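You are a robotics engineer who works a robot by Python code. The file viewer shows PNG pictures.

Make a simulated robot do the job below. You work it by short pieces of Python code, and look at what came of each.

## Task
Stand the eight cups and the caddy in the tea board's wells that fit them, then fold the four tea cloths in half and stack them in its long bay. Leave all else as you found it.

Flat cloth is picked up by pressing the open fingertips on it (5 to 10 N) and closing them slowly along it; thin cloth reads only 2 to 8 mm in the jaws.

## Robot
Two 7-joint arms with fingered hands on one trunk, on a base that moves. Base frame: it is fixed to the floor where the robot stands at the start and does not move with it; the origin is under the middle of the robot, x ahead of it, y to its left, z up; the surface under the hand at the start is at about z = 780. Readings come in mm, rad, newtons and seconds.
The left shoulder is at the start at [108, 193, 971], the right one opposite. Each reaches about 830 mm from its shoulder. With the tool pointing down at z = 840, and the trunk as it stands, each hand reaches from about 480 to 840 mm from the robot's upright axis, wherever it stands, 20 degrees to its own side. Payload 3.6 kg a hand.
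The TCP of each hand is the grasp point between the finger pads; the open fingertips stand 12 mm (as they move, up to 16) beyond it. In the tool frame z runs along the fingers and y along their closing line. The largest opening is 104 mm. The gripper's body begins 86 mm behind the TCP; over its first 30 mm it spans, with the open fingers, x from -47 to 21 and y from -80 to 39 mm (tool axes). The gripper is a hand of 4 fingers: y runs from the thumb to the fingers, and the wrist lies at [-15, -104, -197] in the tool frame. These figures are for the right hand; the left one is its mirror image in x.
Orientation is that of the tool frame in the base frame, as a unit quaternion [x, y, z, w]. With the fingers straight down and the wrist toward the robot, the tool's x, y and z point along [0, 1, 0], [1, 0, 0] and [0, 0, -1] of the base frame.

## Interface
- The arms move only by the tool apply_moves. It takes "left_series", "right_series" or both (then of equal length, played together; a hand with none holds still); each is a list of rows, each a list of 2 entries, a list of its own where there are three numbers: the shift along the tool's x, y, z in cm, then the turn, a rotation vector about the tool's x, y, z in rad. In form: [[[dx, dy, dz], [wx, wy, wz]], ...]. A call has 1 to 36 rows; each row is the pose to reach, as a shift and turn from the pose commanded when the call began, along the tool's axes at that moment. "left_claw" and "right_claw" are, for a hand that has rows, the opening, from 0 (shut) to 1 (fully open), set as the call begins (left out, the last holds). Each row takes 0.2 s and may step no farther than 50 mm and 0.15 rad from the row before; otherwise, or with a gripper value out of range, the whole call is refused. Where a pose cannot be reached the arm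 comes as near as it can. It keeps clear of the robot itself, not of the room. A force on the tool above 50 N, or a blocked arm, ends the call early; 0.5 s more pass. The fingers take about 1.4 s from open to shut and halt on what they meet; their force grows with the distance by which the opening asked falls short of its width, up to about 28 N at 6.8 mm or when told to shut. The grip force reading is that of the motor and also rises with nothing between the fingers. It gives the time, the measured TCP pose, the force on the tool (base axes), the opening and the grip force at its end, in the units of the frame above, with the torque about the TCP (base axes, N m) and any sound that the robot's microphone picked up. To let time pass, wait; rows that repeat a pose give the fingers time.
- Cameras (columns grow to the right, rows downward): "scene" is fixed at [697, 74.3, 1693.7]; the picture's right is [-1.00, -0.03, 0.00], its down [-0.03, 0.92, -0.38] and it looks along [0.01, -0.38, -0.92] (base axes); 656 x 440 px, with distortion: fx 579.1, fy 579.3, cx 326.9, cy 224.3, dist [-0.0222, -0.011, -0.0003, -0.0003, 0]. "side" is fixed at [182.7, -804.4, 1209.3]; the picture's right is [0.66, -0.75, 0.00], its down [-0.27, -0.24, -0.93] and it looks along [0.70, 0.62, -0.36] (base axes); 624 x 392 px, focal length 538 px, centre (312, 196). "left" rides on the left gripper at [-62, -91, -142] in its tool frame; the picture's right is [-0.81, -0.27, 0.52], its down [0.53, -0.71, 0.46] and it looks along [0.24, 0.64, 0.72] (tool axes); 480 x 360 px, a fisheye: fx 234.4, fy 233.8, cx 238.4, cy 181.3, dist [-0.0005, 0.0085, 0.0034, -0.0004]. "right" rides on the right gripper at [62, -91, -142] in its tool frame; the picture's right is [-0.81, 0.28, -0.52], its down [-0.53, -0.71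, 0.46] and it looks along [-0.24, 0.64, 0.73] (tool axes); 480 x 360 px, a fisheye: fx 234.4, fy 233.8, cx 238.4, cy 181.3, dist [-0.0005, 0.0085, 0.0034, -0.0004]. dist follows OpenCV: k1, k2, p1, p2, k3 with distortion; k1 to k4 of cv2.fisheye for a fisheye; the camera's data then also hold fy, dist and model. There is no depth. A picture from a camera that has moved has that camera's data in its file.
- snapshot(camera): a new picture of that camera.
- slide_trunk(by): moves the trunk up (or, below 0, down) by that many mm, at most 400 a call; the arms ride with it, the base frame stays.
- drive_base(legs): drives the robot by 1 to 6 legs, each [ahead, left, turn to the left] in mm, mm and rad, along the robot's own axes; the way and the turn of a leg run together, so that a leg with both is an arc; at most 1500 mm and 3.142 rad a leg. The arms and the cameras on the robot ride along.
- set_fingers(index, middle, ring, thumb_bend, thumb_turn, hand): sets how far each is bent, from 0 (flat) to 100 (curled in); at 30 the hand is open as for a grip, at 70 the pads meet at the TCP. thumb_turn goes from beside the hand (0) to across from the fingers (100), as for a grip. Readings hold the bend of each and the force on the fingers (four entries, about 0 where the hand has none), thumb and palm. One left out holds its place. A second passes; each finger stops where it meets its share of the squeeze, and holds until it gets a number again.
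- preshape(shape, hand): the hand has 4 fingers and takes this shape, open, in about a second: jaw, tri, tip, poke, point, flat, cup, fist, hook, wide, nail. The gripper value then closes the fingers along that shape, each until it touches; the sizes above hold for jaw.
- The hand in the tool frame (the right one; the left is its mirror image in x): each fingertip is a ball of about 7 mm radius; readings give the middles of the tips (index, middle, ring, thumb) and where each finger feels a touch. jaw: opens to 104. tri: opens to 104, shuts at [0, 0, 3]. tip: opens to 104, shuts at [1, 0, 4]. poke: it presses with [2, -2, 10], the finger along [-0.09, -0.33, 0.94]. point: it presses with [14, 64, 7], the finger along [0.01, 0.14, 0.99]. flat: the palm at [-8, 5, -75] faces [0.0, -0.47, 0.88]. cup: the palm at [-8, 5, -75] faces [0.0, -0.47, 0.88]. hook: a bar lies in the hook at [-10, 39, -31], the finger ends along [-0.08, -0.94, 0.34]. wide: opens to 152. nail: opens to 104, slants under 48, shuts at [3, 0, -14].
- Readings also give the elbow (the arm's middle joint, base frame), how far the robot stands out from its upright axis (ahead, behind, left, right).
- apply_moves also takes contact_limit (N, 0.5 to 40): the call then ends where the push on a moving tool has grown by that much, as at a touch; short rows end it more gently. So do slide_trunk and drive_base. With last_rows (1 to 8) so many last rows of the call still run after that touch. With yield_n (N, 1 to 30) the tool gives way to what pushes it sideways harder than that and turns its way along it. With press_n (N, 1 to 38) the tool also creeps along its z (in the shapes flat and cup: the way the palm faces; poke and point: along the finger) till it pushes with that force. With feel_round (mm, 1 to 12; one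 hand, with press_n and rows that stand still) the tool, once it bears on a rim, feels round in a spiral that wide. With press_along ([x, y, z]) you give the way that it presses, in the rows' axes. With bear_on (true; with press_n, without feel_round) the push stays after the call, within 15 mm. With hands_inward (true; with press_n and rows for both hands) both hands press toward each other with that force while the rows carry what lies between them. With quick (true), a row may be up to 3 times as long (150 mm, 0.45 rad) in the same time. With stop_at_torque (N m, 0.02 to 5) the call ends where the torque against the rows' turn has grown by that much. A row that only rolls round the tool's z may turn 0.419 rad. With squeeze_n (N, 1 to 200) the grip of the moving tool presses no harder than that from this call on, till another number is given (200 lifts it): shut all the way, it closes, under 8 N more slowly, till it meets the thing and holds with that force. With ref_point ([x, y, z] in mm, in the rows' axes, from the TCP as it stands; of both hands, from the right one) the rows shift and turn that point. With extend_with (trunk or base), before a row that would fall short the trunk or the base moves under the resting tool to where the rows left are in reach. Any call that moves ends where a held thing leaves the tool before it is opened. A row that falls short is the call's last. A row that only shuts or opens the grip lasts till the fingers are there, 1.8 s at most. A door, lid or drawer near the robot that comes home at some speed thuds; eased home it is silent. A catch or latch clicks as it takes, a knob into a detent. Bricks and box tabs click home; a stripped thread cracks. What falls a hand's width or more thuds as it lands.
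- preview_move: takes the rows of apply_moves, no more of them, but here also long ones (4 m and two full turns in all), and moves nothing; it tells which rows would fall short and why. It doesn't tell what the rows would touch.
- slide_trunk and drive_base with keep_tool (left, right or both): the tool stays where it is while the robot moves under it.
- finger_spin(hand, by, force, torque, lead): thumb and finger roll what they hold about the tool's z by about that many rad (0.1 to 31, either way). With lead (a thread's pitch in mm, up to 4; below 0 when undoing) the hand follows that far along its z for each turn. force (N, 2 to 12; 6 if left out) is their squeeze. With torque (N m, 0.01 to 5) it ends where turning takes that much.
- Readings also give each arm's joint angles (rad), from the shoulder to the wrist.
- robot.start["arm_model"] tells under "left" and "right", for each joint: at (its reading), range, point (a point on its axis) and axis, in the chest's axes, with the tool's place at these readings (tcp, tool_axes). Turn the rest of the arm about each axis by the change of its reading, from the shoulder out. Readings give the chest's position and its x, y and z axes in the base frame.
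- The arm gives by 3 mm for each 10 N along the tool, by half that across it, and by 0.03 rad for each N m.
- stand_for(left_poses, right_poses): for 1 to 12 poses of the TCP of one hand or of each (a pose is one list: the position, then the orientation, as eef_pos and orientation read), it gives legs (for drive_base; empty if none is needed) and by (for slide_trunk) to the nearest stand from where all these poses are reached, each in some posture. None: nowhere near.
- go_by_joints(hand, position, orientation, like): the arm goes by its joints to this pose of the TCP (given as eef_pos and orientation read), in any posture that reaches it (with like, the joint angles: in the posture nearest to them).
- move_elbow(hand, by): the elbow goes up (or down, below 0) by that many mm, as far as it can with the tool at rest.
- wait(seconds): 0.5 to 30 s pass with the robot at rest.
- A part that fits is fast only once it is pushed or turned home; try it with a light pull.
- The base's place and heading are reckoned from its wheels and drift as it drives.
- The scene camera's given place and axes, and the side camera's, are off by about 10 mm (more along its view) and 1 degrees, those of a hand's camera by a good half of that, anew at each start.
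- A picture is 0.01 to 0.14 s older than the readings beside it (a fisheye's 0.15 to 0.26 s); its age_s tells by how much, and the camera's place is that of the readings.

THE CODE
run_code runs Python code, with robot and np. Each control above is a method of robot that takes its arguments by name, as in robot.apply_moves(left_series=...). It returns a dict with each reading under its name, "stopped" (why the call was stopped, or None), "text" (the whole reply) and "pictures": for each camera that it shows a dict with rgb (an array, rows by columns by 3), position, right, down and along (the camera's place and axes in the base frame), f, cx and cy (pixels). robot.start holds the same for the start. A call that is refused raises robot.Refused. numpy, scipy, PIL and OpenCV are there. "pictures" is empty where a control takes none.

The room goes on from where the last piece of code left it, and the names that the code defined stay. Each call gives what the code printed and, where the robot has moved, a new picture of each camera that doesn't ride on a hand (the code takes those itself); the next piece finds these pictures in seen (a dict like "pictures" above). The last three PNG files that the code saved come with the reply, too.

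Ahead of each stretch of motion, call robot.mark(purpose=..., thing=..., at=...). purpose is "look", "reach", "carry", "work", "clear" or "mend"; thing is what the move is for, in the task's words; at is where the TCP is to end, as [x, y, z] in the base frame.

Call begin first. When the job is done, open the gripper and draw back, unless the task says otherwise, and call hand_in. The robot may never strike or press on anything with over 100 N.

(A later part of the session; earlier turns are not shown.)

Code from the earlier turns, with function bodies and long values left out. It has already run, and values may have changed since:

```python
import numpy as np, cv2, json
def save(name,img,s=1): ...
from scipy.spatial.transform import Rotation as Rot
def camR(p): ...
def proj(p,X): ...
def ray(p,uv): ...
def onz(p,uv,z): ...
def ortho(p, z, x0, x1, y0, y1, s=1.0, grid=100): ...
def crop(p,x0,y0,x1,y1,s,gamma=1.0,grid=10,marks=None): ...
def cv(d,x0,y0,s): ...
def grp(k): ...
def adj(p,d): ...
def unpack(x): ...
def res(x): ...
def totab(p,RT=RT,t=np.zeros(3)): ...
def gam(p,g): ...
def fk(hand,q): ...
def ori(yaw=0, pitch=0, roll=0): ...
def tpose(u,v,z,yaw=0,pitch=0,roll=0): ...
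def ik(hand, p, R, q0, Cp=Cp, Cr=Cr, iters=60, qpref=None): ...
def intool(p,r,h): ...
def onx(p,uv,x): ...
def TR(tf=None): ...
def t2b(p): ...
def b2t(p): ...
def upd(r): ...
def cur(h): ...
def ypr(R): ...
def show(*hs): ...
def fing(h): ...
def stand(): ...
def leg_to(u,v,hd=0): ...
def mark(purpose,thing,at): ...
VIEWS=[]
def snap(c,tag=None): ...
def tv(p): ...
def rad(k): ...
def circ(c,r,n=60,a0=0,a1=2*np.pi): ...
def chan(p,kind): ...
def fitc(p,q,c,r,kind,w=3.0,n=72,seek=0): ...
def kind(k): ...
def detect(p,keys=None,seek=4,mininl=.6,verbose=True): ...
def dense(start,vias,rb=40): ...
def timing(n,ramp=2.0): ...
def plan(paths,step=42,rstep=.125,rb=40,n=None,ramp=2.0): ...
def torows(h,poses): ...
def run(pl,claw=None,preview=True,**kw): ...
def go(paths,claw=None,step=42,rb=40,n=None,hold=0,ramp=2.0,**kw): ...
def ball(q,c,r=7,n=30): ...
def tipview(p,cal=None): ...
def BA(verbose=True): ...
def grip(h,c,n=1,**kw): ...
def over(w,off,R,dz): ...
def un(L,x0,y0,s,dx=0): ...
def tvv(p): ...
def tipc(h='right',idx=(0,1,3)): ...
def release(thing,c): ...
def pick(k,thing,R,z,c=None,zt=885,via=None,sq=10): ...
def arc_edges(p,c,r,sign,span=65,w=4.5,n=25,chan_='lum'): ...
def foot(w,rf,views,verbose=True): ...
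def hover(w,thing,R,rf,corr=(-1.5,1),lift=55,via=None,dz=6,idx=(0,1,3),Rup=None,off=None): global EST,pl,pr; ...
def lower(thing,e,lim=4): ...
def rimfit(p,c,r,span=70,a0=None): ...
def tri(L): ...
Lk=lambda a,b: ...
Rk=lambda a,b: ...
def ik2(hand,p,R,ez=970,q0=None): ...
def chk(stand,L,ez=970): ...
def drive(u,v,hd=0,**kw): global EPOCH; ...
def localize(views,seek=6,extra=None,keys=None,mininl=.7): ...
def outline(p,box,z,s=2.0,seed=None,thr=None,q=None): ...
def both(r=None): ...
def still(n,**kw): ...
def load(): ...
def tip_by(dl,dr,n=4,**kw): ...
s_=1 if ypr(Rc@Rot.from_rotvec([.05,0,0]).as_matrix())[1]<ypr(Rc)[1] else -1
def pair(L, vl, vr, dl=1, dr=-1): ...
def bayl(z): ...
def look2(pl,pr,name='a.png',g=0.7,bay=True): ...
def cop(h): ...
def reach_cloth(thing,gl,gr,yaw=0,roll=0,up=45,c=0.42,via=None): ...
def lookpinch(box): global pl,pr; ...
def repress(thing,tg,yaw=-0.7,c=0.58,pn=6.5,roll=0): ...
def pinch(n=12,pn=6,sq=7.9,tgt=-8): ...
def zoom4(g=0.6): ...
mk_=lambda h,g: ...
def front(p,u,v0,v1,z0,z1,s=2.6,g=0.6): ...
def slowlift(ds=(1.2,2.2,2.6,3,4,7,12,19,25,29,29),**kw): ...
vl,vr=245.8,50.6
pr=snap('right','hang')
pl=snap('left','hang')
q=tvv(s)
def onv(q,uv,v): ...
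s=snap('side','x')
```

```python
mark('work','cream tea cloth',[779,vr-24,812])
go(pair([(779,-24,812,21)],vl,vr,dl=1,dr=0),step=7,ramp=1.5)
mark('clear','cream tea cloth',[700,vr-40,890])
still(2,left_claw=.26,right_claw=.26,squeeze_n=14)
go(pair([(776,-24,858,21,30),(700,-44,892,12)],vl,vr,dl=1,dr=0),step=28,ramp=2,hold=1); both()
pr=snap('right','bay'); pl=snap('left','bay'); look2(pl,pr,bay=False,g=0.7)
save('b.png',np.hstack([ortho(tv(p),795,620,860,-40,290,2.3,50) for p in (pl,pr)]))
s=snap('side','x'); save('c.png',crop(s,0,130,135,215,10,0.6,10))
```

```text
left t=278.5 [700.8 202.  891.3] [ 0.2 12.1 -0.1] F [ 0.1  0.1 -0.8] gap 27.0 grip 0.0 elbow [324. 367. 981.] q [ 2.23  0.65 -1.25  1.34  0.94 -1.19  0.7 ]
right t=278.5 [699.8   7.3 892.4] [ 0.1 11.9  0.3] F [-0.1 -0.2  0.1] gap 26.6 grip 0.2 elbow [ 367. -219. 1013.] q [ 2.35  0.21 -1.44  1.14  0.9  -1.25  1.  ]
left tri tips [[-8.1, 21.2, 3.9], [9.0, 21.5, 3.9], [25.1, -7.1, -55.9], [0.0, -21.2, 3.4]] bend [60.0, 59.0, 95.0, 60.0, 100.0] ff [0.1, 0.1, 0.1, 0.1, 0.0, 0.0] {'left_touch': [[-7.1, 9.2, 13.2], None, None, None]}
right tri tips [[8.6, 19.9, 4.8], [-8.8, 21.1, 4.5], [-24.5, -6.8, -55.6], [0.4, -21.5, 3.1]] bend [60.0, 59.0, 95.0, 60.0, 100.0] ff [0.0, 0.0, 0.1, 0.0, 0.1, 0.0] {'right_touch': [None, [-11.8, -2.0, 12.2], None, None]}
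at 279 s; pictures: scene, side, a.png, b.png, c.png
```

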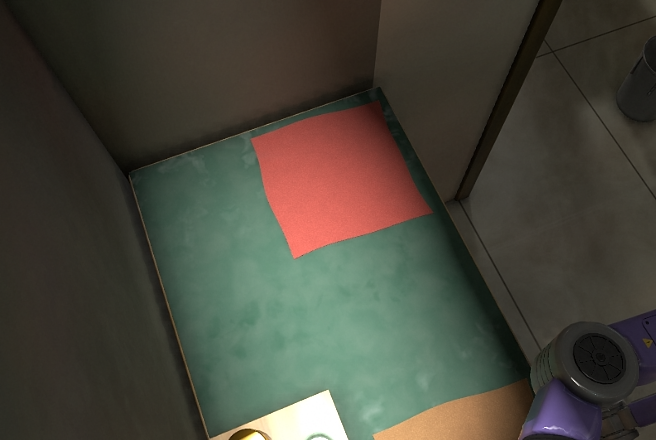

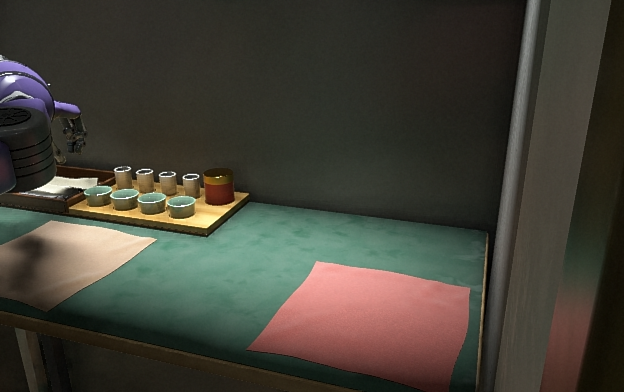

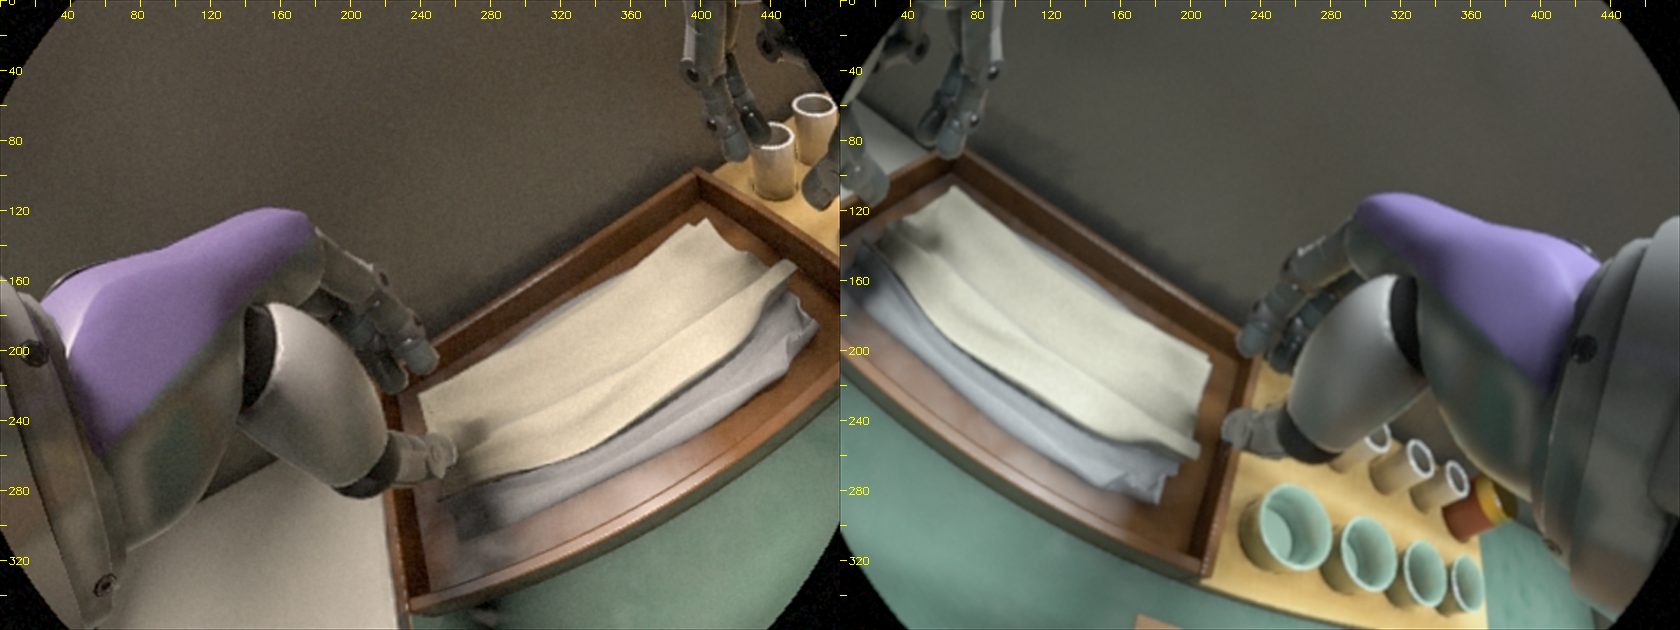

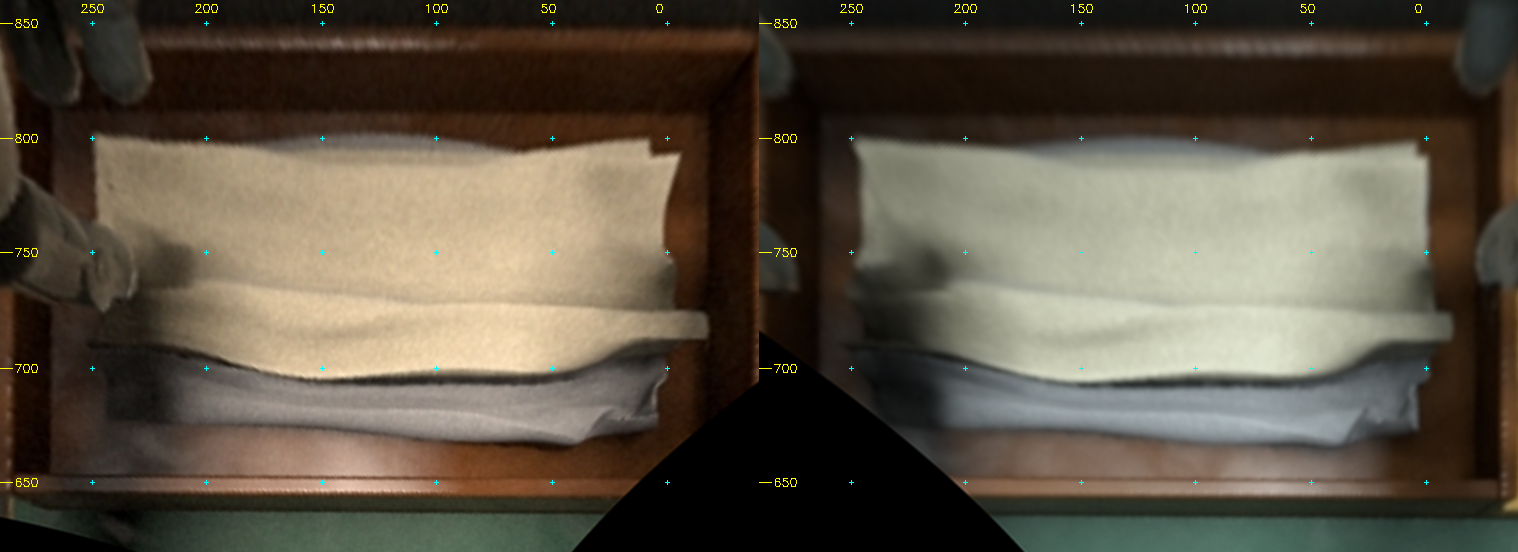

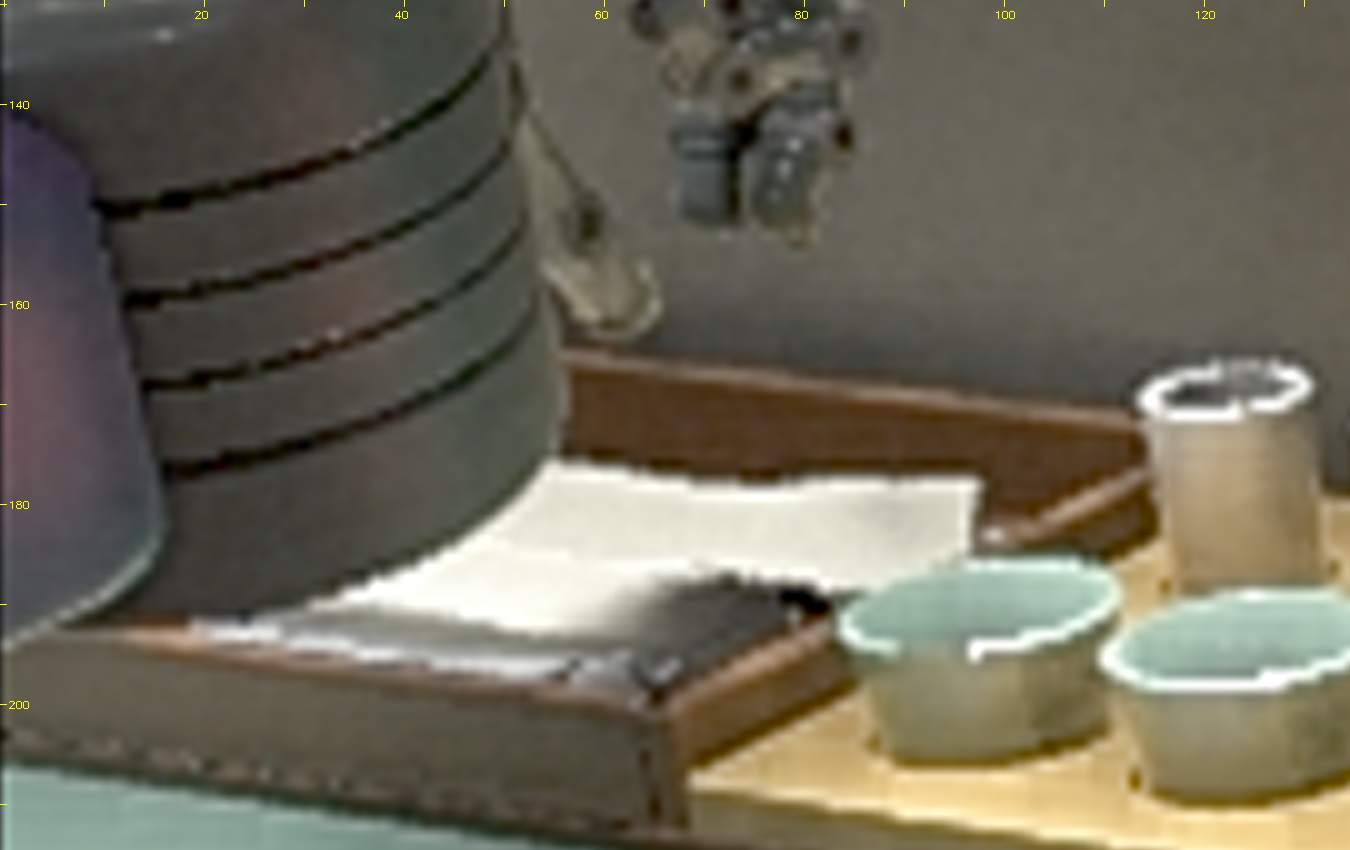

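```python
mark('reach','orange tea cloth',[488,-234,795])
Rw=ori(-2,0.2)
go({'left':[(np.array([575,95,900]),ori(-1,5),90),(np.array([496,-24,858]),Rw)],'right':[(np.array([570,-105,900]),ori(-1,5),90),(np.array([488,-234,858]),Rw)]},claw={'left':.58,'right':.58},step=42,ramp=2.5,hold=1); both()
lookpinch((320,660,-290,30))
```

```text
left t=281.0 [495.3 -23.5 858.9] [-2.2  0.3  0.1] F [0.3 0.1 0.1] gap 58.9 grip 0.1 elbow [362. 275. 986.] q [ 2.25  0.33 -1.32  1.89  0.99 -1.74  1.4 ]
right t=281.0 [ 487.1 -233.7  857.3] [-2.2  0.1 -0.1] F [ 0.4 -0.4  0.2] gap 58.1 grip 0.1 elbow [ 201. -462.  991.] q [ 2.29  1.18 -1.35  2.15  1.18 -1.42  1.  ]
left tri tips [[-8.2, 36.5, 4.1], [9.4, 37.3, 3.4], [25.1, -7.1, -55.9], [0.6, -37.9, 3.9]] bend [47.0, 47.0, 95.0, 47.0, 100.0] ff [0.1, 0.0, 0.0, 0.0, 0.1, 0.0] {'left_touch': [[-7.1, 9.2, 13.2], None, None, None]}
right tri tips [[9.3, 37.1, 4.5], [-9.0, 37.3, 4.0], [-24.5, -6.8, -55.6], [-0.5, -38.3, 2.6]] bend [47.0, 47.0, 95.0, 48.0, 100.0] ff [0.0, 0.0, 0.1, 0.0, 0.1, 0.0] {'right_touch': [None, [-11.8, -2.0, 12.2], None, None]}
at 281 s; pictures: scene, side, a.png, b.png
```

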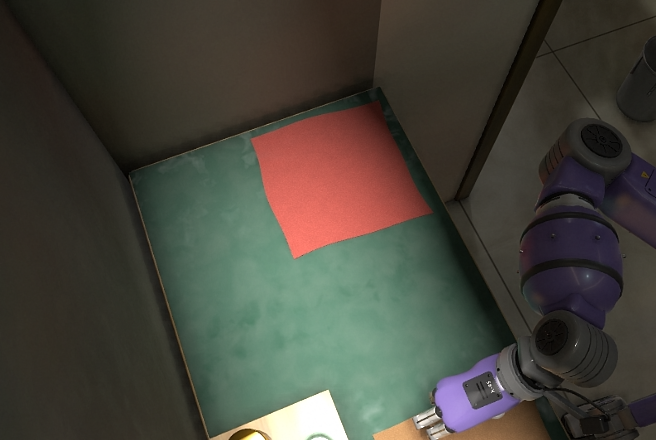

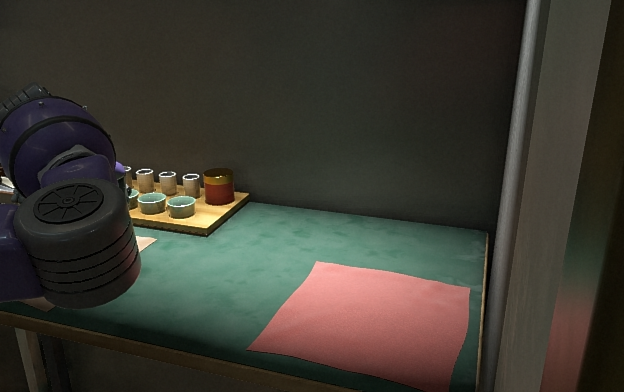

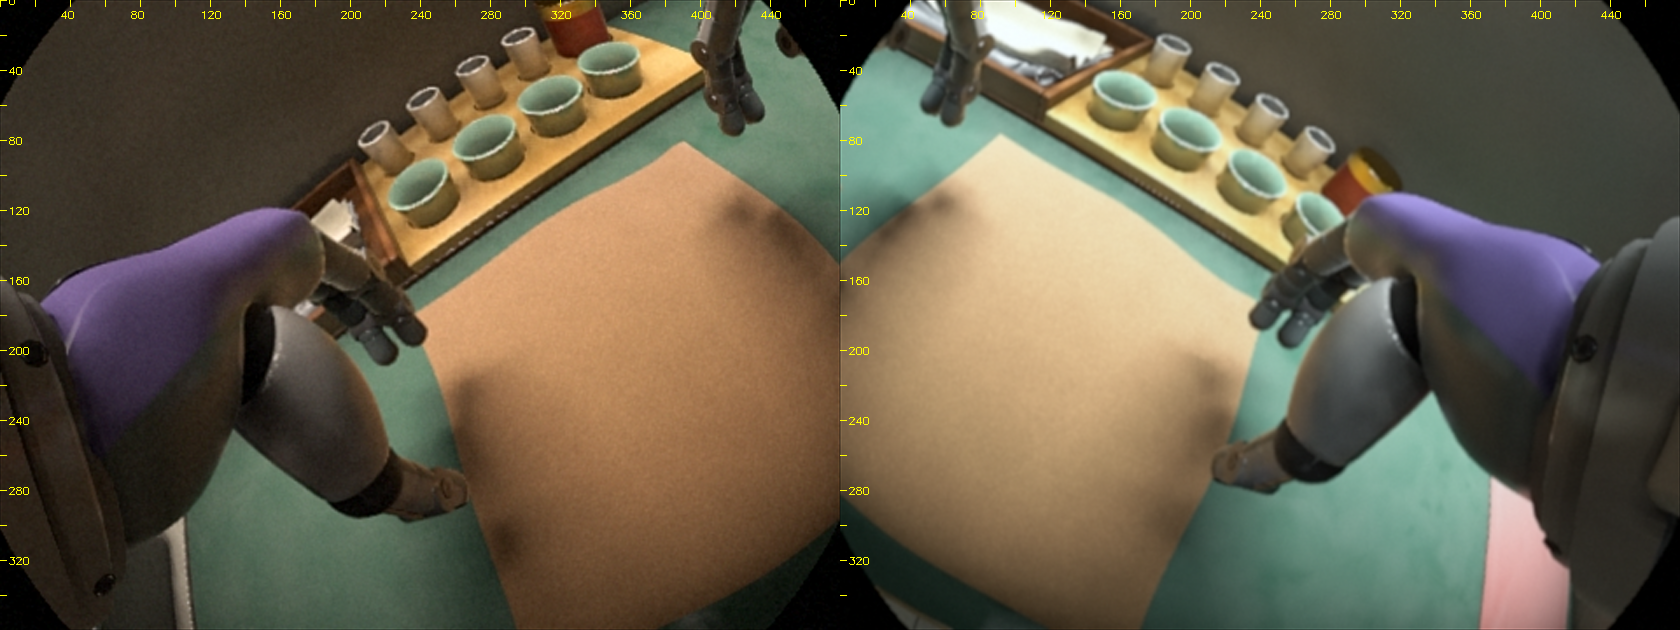

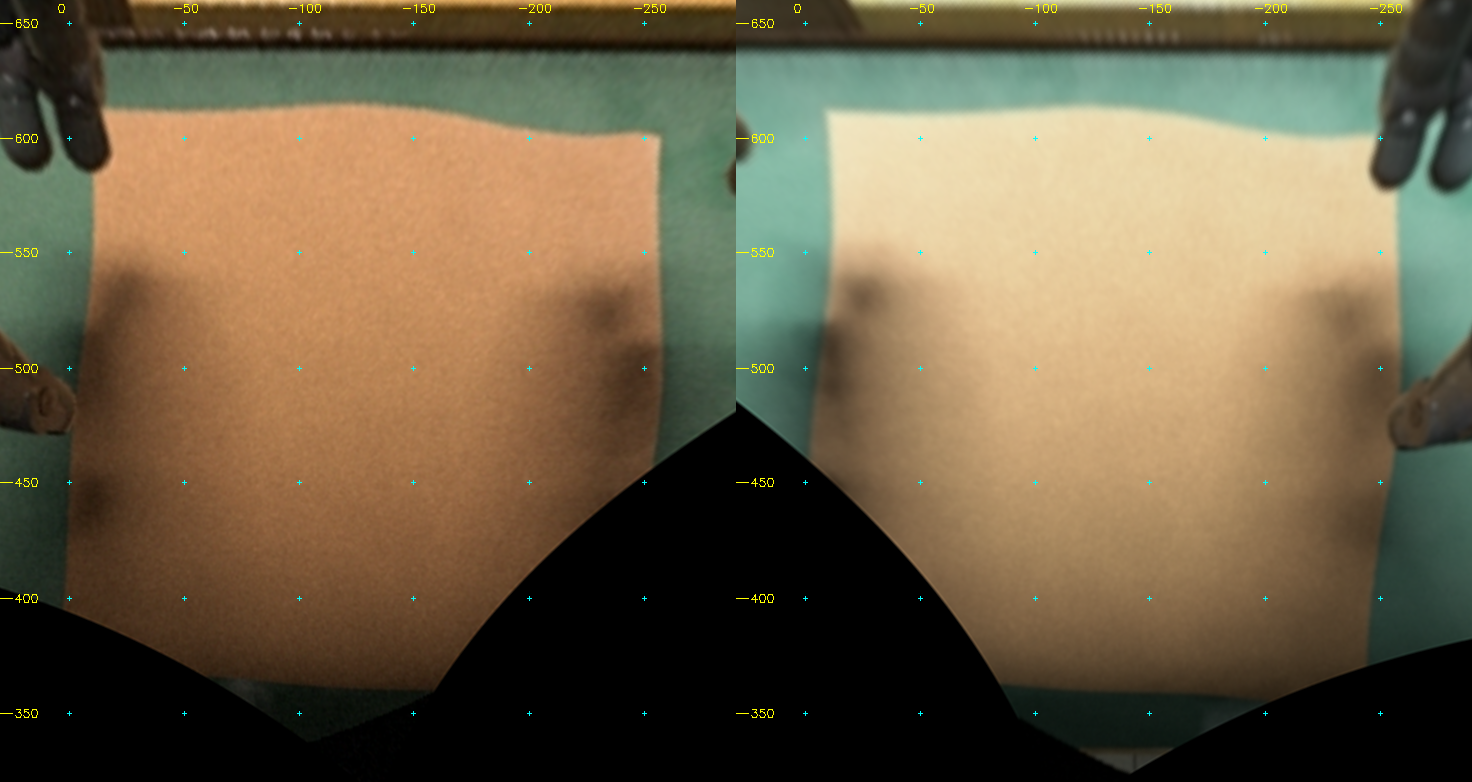

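```python
gl=np.array([496.5,-30,795.5]); gr=np.array([485.5,-233,795.5]); Rw=ori(-3,0.0)
mark('reach','orange tea cloth',gr)
go({'left':[(gl,Rw)],'right':[(gr,Rw)]},ramp=2,step=22)
mark('work','orange tea cloth',gr-[0,0,3])
still(4,press_n=7.5); both(); load()
```

```text
left t=283.6 [496.3 -30.3 792.4] [-3.   0.2  0. ] F [0.  0.  9.5] gap 59.4 grip 0.0 elbow [361. 275. 952.] q [ 2.15  0.33 -1.43  1.9   0.87 -1.64  1.44]
right t=283.6 [ 486.6 -232.9  792.2] [-2.8  0.3 -0.1] F [-0.4 -0.6  7.9] gap 59.8 grip 0.1 elbow [ 197. -465.  972.] q [ 2.18  1.21 -1.46  2.18  1.01 -1.3   1.09]
left tri tips [[-8.2, 36.5, 4.1], [8.9, 37.0, 3.5], [25.1, -7.1, -55.9], [0.6, -37.9, 3.9]] bend [47.0, 47.0, 95.0, 47.0, 100.0] ff [0.0, 0.0, 0.1, 0.0, 0.0, 0.1] {'left_touch': [[-7.1, 9.2, 13.2], None, None, None]}
right tri tips [[9.3, 37.1, 4.5], [-9.3, 36.7, 3.9], [-24.5, -6.8, -55.6], [-0.3, -39.5, 3.6]] bend [47.0, 47.0, 95.0, 47.0, 100.0] ff [0.1, 0.0, 0.0, 0.0, 0.0, 0.1] {'right_touch': [None, [-11.8, -2.0, 12.2], None, None]}
left F [0.  0.  9.5] T [0.058 0.084 0.02 ] centre of push u,v (mm) [-9.  6.] [0.19, -0.02, 4.83]
right F [-0.4 -0.6  7.9] T [ 0.004  0.085 -0.02 ] centre of push u,v (mm) [-11.   1.] [0.17, -0.39, 5.23]
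at 284 s; pictures: scene, side
```

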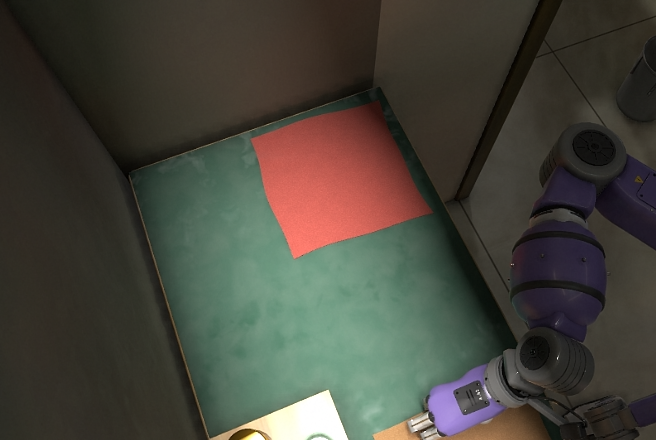

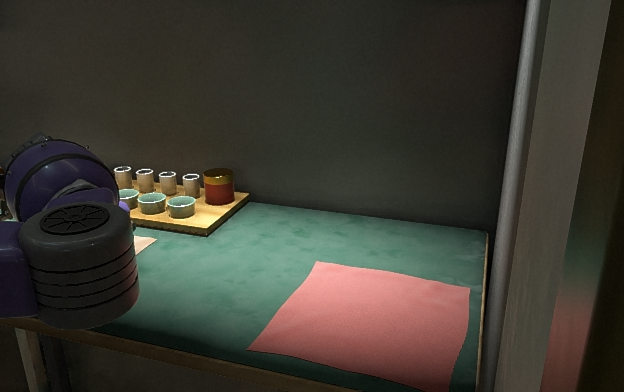

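```python
def pinch2(n=15,pn=6.5,sq=7.9,d0=0.3,d1=2.0,m=11):
    pl_={}
    for h in('left','right'):
        p0,Rc=cur(h)
        pl_[h]=[(p0,Rc@Rot.from_rotvec([s_*np.radians(d0+(d1-d0)*min(1,i/m)**2),0,0]).as_matrix()) for i in range(n)]
    run(pl_,preview=False,press_n=pn,claw={'left':0,'right':0},squeeze_n=sq); both(); load()
pinch2()
lookpinch((320,660,-290,30))
```

```text
STOPPED: stopped in row 14 (right hand): the held thing left the tool; the commanded pose is now the measured one
left t=286.9 [497.2 -30.2 793.9] [-2.8 -1.   0.3] F [-0.1  0.   0.9] gap 19.0 grip 0.1 elbow [361. 275. 952.] q [ 2.15  0.33 -1.41  1.88  0.89 -1.64  1.43]
right t=286.9 [ 488.5 -234.   793.4] [-3.2 -0.8 -0.1] F [-0.3 -0.3  0.4] gap 19.7 grip 0.1 elbow [ 199. -464.  973.] q [ 2.19  1.2  -1.45  2.16  1.04 -1.31  1.08]
left tri tips [[-9.3, 10.9, 3.7], [8.5, 35.9, 3.5], [25.1, -7.1, -55.9], [-1.0, -8.7, 2.2]] bend [67.0, 48.0, 95.0, 70.0, 100.0] ff [0.0, 0.1, 0.0, 0.1, 0.0, 0.0] {'left_touch': [[-7.1, 9.2, 13.2], None, None, None]}
right tri tips [[9.2, 2.0, 3.5], [-9.1, 35.7, 4.0], [-24.5, -6.8, -55.6], [-0.1, -14.6, 3.1]] bend [71.0, 49.0, 95.0, 64.0, 100.0] ff [0.0, 0.0, 0.1, 0.0, 0.1, 0.0] {'right_touch': [None, [-11.8, -2.0, 12.2], None, None]}
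left F [-0.1  0.   0.9] T [ 0.038 -0.038  0.02 ] centre of push u,v (mm) [43. 42.] [0.1, 0.0, 5.53]
right F [-0.3 -0.3  0.4] T [ 0.046 -0.02   0.02 ] centre of push u,v (mm) [40. 92.] [3.41, 0.73, 5.29]
at 288 s; pictures: scene, side, a.png, b.png
```

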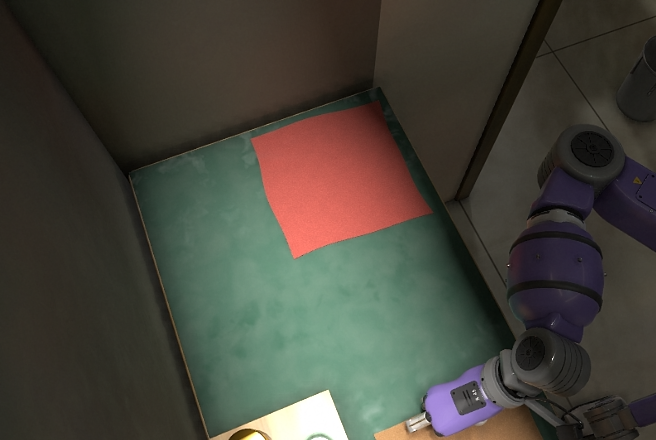

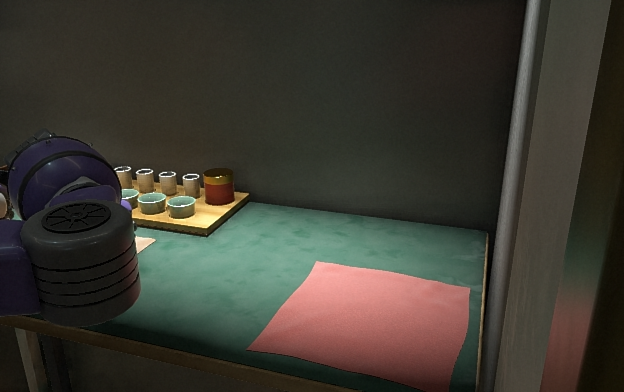

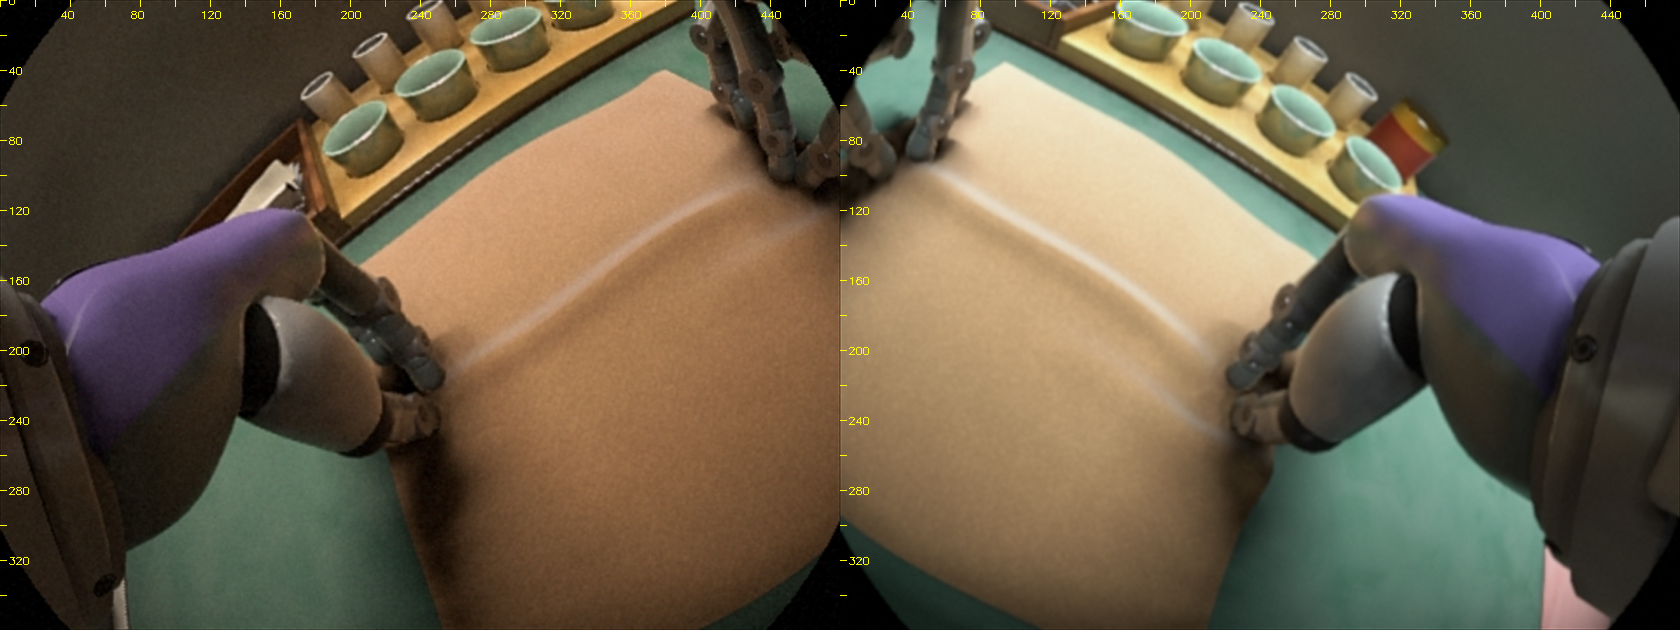

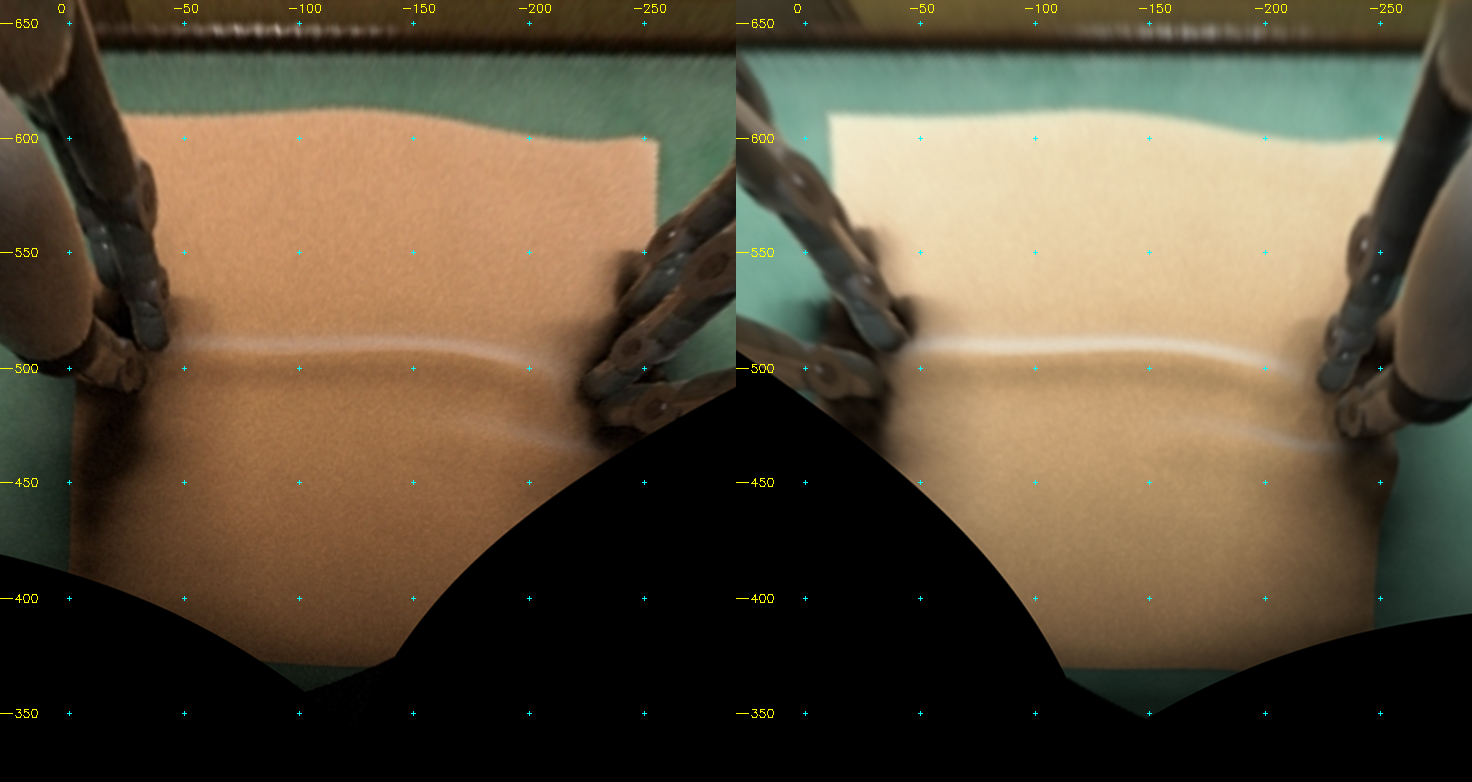

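```python
vs=[(i,p['cam'],p['tag']) for i,p in enumerate(VIEWS)][-14:]; print(vs)
bays=[p for p in VIEWS if p['tag']=='bay'][-2:]
hov=[p for p in VIEWS if p['cam']=='right' and p['tag']=='pinch'][-2]
b_r,b_l=bays
save('a.png',crop(b_l,360,100,480,220,9,0.8,10))
save('b.png',crop(b_r,130,180,240,300,9,0.8,10))
save('c.png',crop(hov,20,0,190,70,9,1.3,10))
```

```text
[(147, 'side', 'x'), (148, 'right', 'pinch'), (149, 'left', 'pinch'), (150, 'side', 'x'), (151, 'right', 'pinch'), (152, 'left', 'pinch'), (153, 'side', 'x'), (154, 'right', 'bay'), (155, 'left', 'bay'), (156, 'side', 'x'), (157, 'right', 'pinch'), (158, 'left', 'pinch'), (159, 'right', 'pinch'), (160, 'left', 'pinch')]
at 288 s; pictures: a.png, b.png, c.png
```

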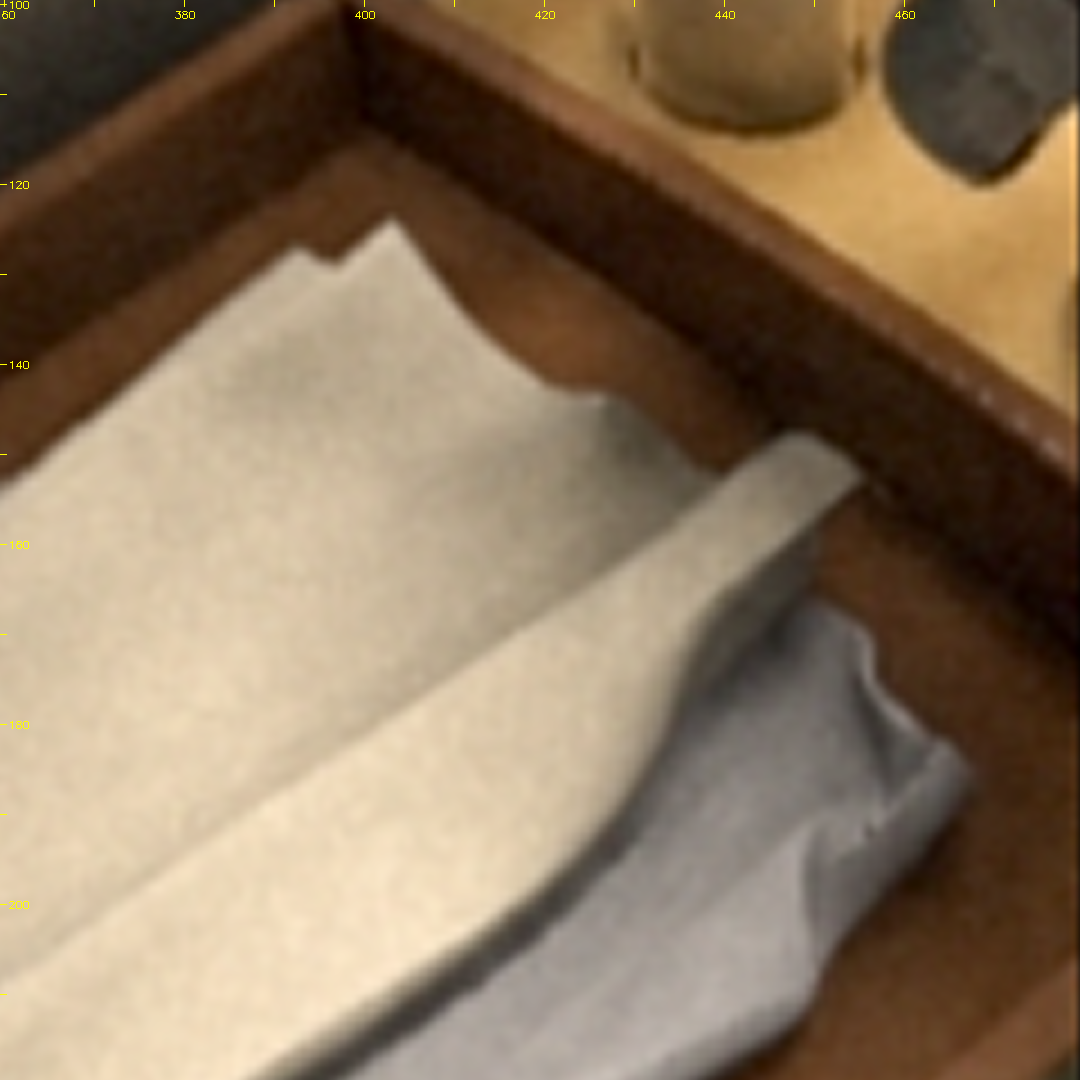

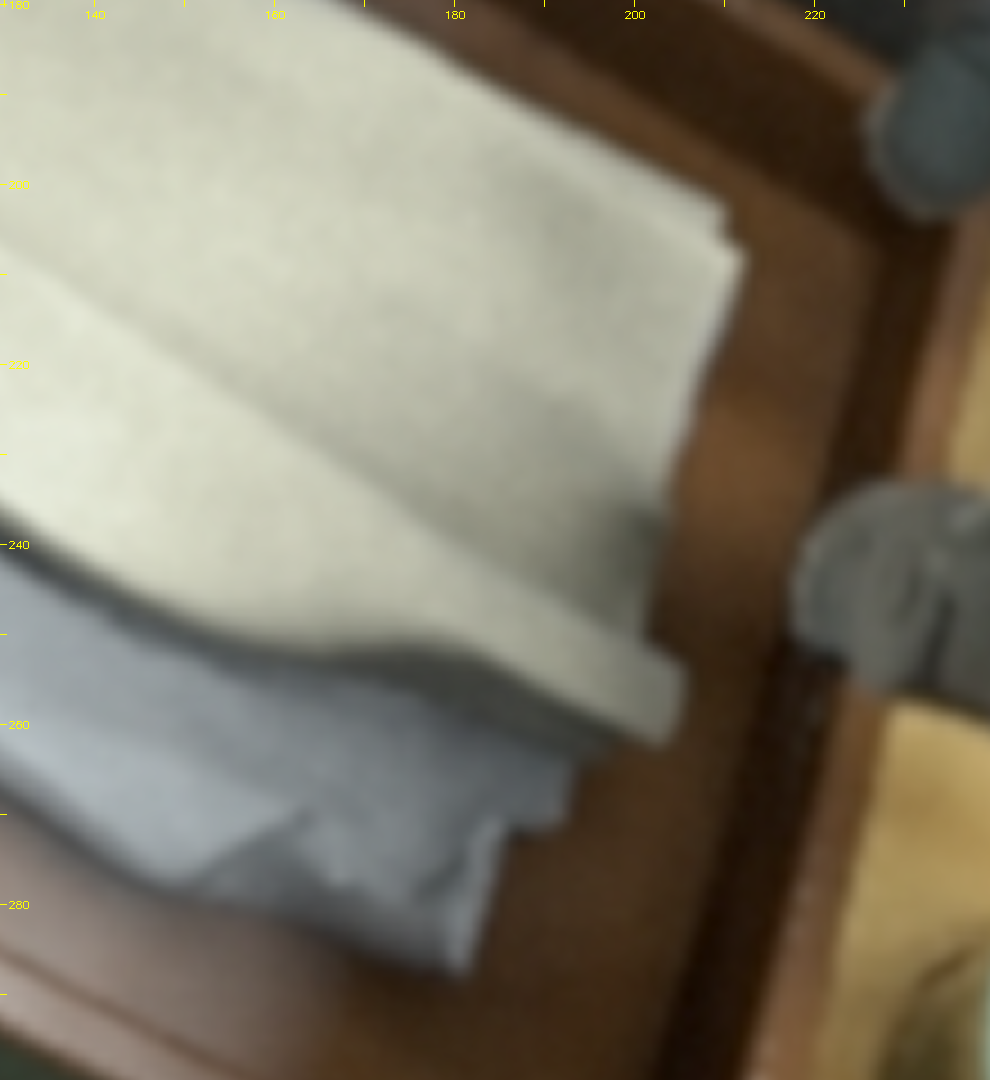

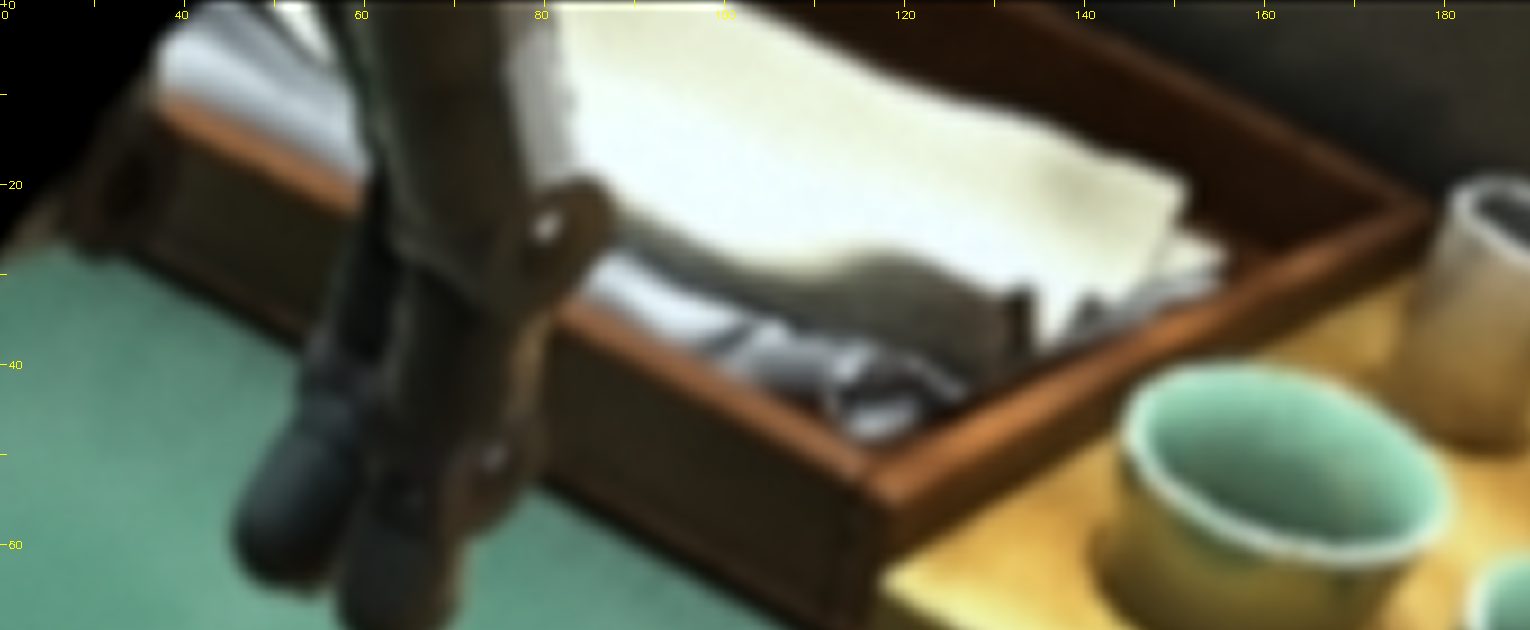

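```python
mark('mend','cream tea cloth',[750,30,812])
PL={h:cur(h)[0] for h in('left','right')}
go({'left':[(PL['left']+[0,0,60],ori(-2,0),40),(np.array([600,130,895]),ori(0,6),80),(np.array([750,222,875]),ori(0,13),40),(np.array([750,222,821]),ori(0,13))],
    'right':[(PL['right']+[0,0,60],ori(-2,0),40),(np.array([595,-66,895]),ori(0,6),80),(np.array([750,30,875]),ori(0,13),40),(np.array([750,30,821]),ori(0,13))]},claw={'left':.16,'right':.16},step=40,ramp=2.5,squeeze_n=14); both()
pr=snap('right','bay'); pl=snap('left','bay'); look2(pl,pr,bay=False,g=0.7)
```

```text
left t=290.8 [750.4 222.  818.8] [-0.2 12.6 -0. ] F [-0.2  0.2 -0.2] gap 17.1 grip 0.1 elbow [337. 340. 954.] q [ 2.14  0.55 -1.29  1.04  0.94 -0.95  0.58]
right t=290.8 [749.4  30.6 820.2] [ 0.1 12.7  0.1] F [-0.3 -0.3  0.1] gap 14.7 grip 0.0 elbow [ 369. -154.  977.] q [ 2.24 -0.   -1.48  0.73  0.85 -1.    0.9 ]
left tri tips [[-8.1, 14.9, 4.3], [9.8, 16.4, 4.0], [25.6, -6.6, -55.0], [0.3, -16.8, 2.6]] bend [63.0, 63.0, 95.0, 63.0, 100.0] ff [0.0, 0.1, 0.1, 0.0, 0.0, 0.0] {'left_touch': [[-7.1, 9.2, 13.2], None, None, None]}
right tri tips [[9.3, 14.8, 4.4], [-8.7, 15.3, 4.1], [-24.5, -6.8, -55.6], [-0.2, -16.6, 3.1]] bend [64.0, 64.0, 95.0, 65.0, 100.0] ff [0.0, 0.1, 0.0, 0.1, 0.1, 0.1] {'right_touch': [None, [-11.8, -2.0, 12.2], None, None]}
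at 291 s; pictures: scene, side, a.png
```

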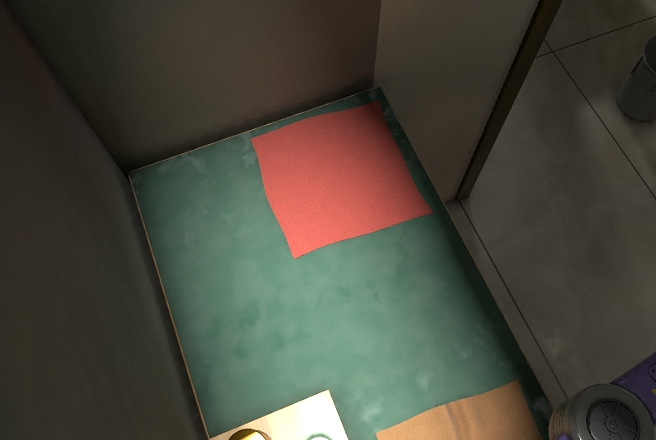

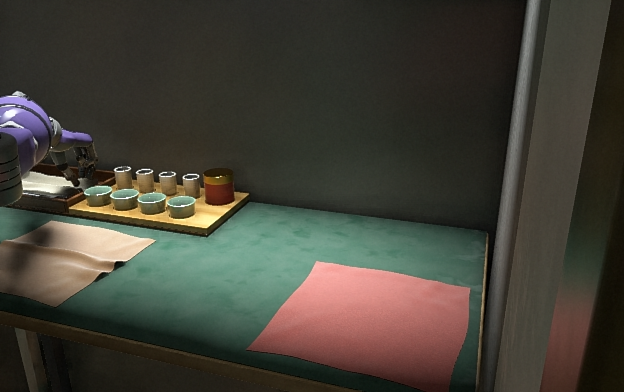

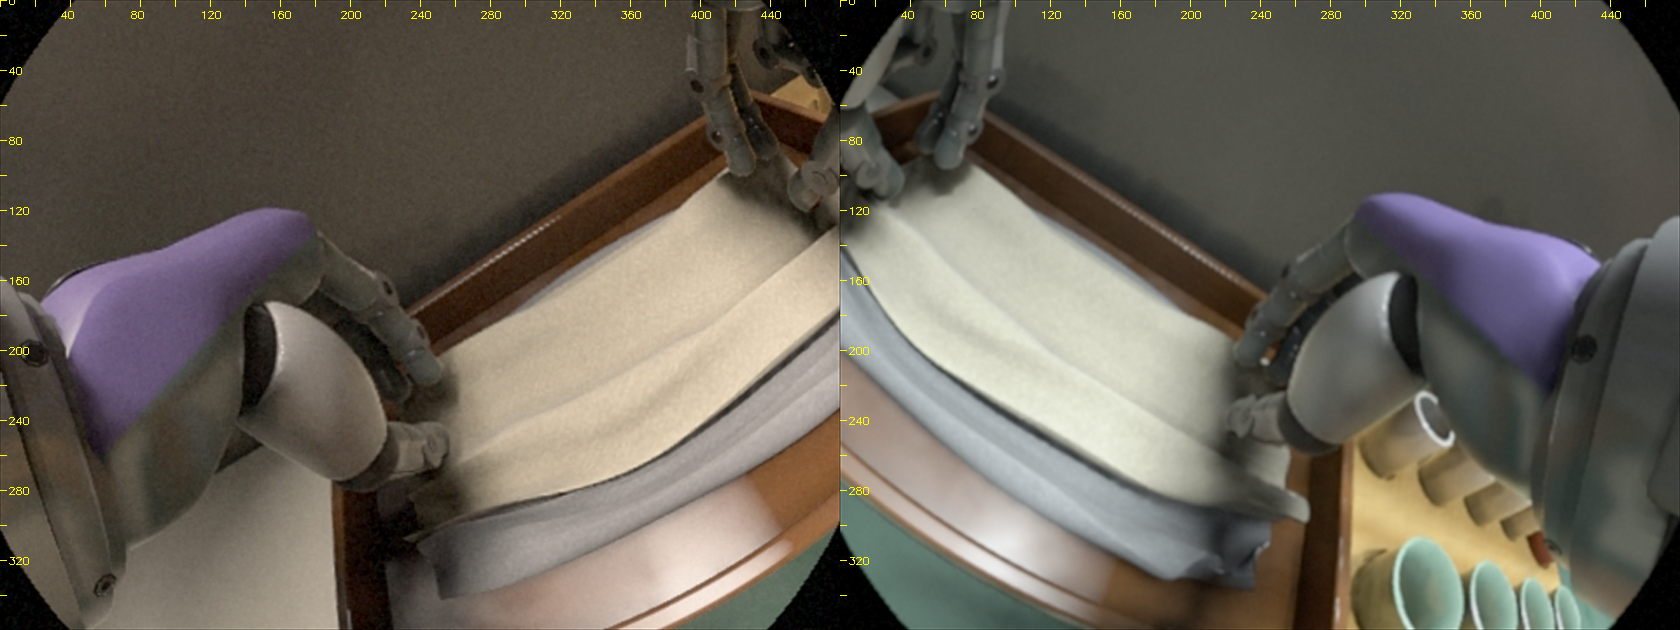

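```python
Rw=ori(0,14)
pl_={'left':[(np.array([758,224,z]),Rw) for z in (816,813,810,808,806,804)],'right':[(np.array([757,22,z]),Rw) for z in (816,813,810,808,806,804)]}
run(pl_,contact_limit=1.8); both(); load()
```

```text
STOPPED: stopped in row 6 (right hand): the force on the tool changed by as much as was asked; the commanded pose now lies on the row's line, as far along as the tool got
left t=292.9 [758.2 224.2 808.3] [ 0.2 14.1 -0. ] F [ 0.3 -0.3  0.6] gap 17.3 grip 0.1 elbow [338. 338. 947.] q [ 2.11  0.54 -1.29  1.02  0.91 -0.9   0.59]
right t=292.9 [757.1  22.1 807.8] [ 0.1 13.9  0.1] F [-0.2 -0.2  0.4] gap 17.8 grip 0.0 elbow [ 370. -157.  969.] q [ 2.22  0.01 -1.49  0.71  0.82 -0.96  0.91]
left tri tips [[-8.1, 14.9, 4.3], [9.8, 16.4, 4.0], [25.6, -6.6, -55.0], [-0.3, -16.0, 3.7]] bend [63.0, 63.0, 95.0, 63.0, 100.0] ff [0.1, 0.0, 0.1, 0.0, 0.1, 0.1] {'left_touch': [[-7.1, 9.2, 13.2], None, None, None]}
right tri tips [[9.3, 14.8, 4.4], [-8.7, 15.3, 4.1], [-24.5, -6.8, -55.6], [-0.2, -16.6, 3.1]] bend [64.0, 64.0, 95.0, 63.0, 100.0] ff [0.1, 0.0, 0.1, 0.0, 0.0, 0.0] {'right_touch': [None, [-11.8, -2.0, 12.2], None, None]}
left F [ 0.3 -0.3  0.6] T [0.019 0.068 0.03 ] centre of push u,v (mm) [-114.   31.] [0.1, 0.0, 5.53]
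right F [-0.2 -0.2  0.4] T [ 0.024 -0.021  0.01 ] centre of push u,v (mm) [42. 47.] [3.41, 0.73, 5.29]
at 293 s; pictures: scene, side
```

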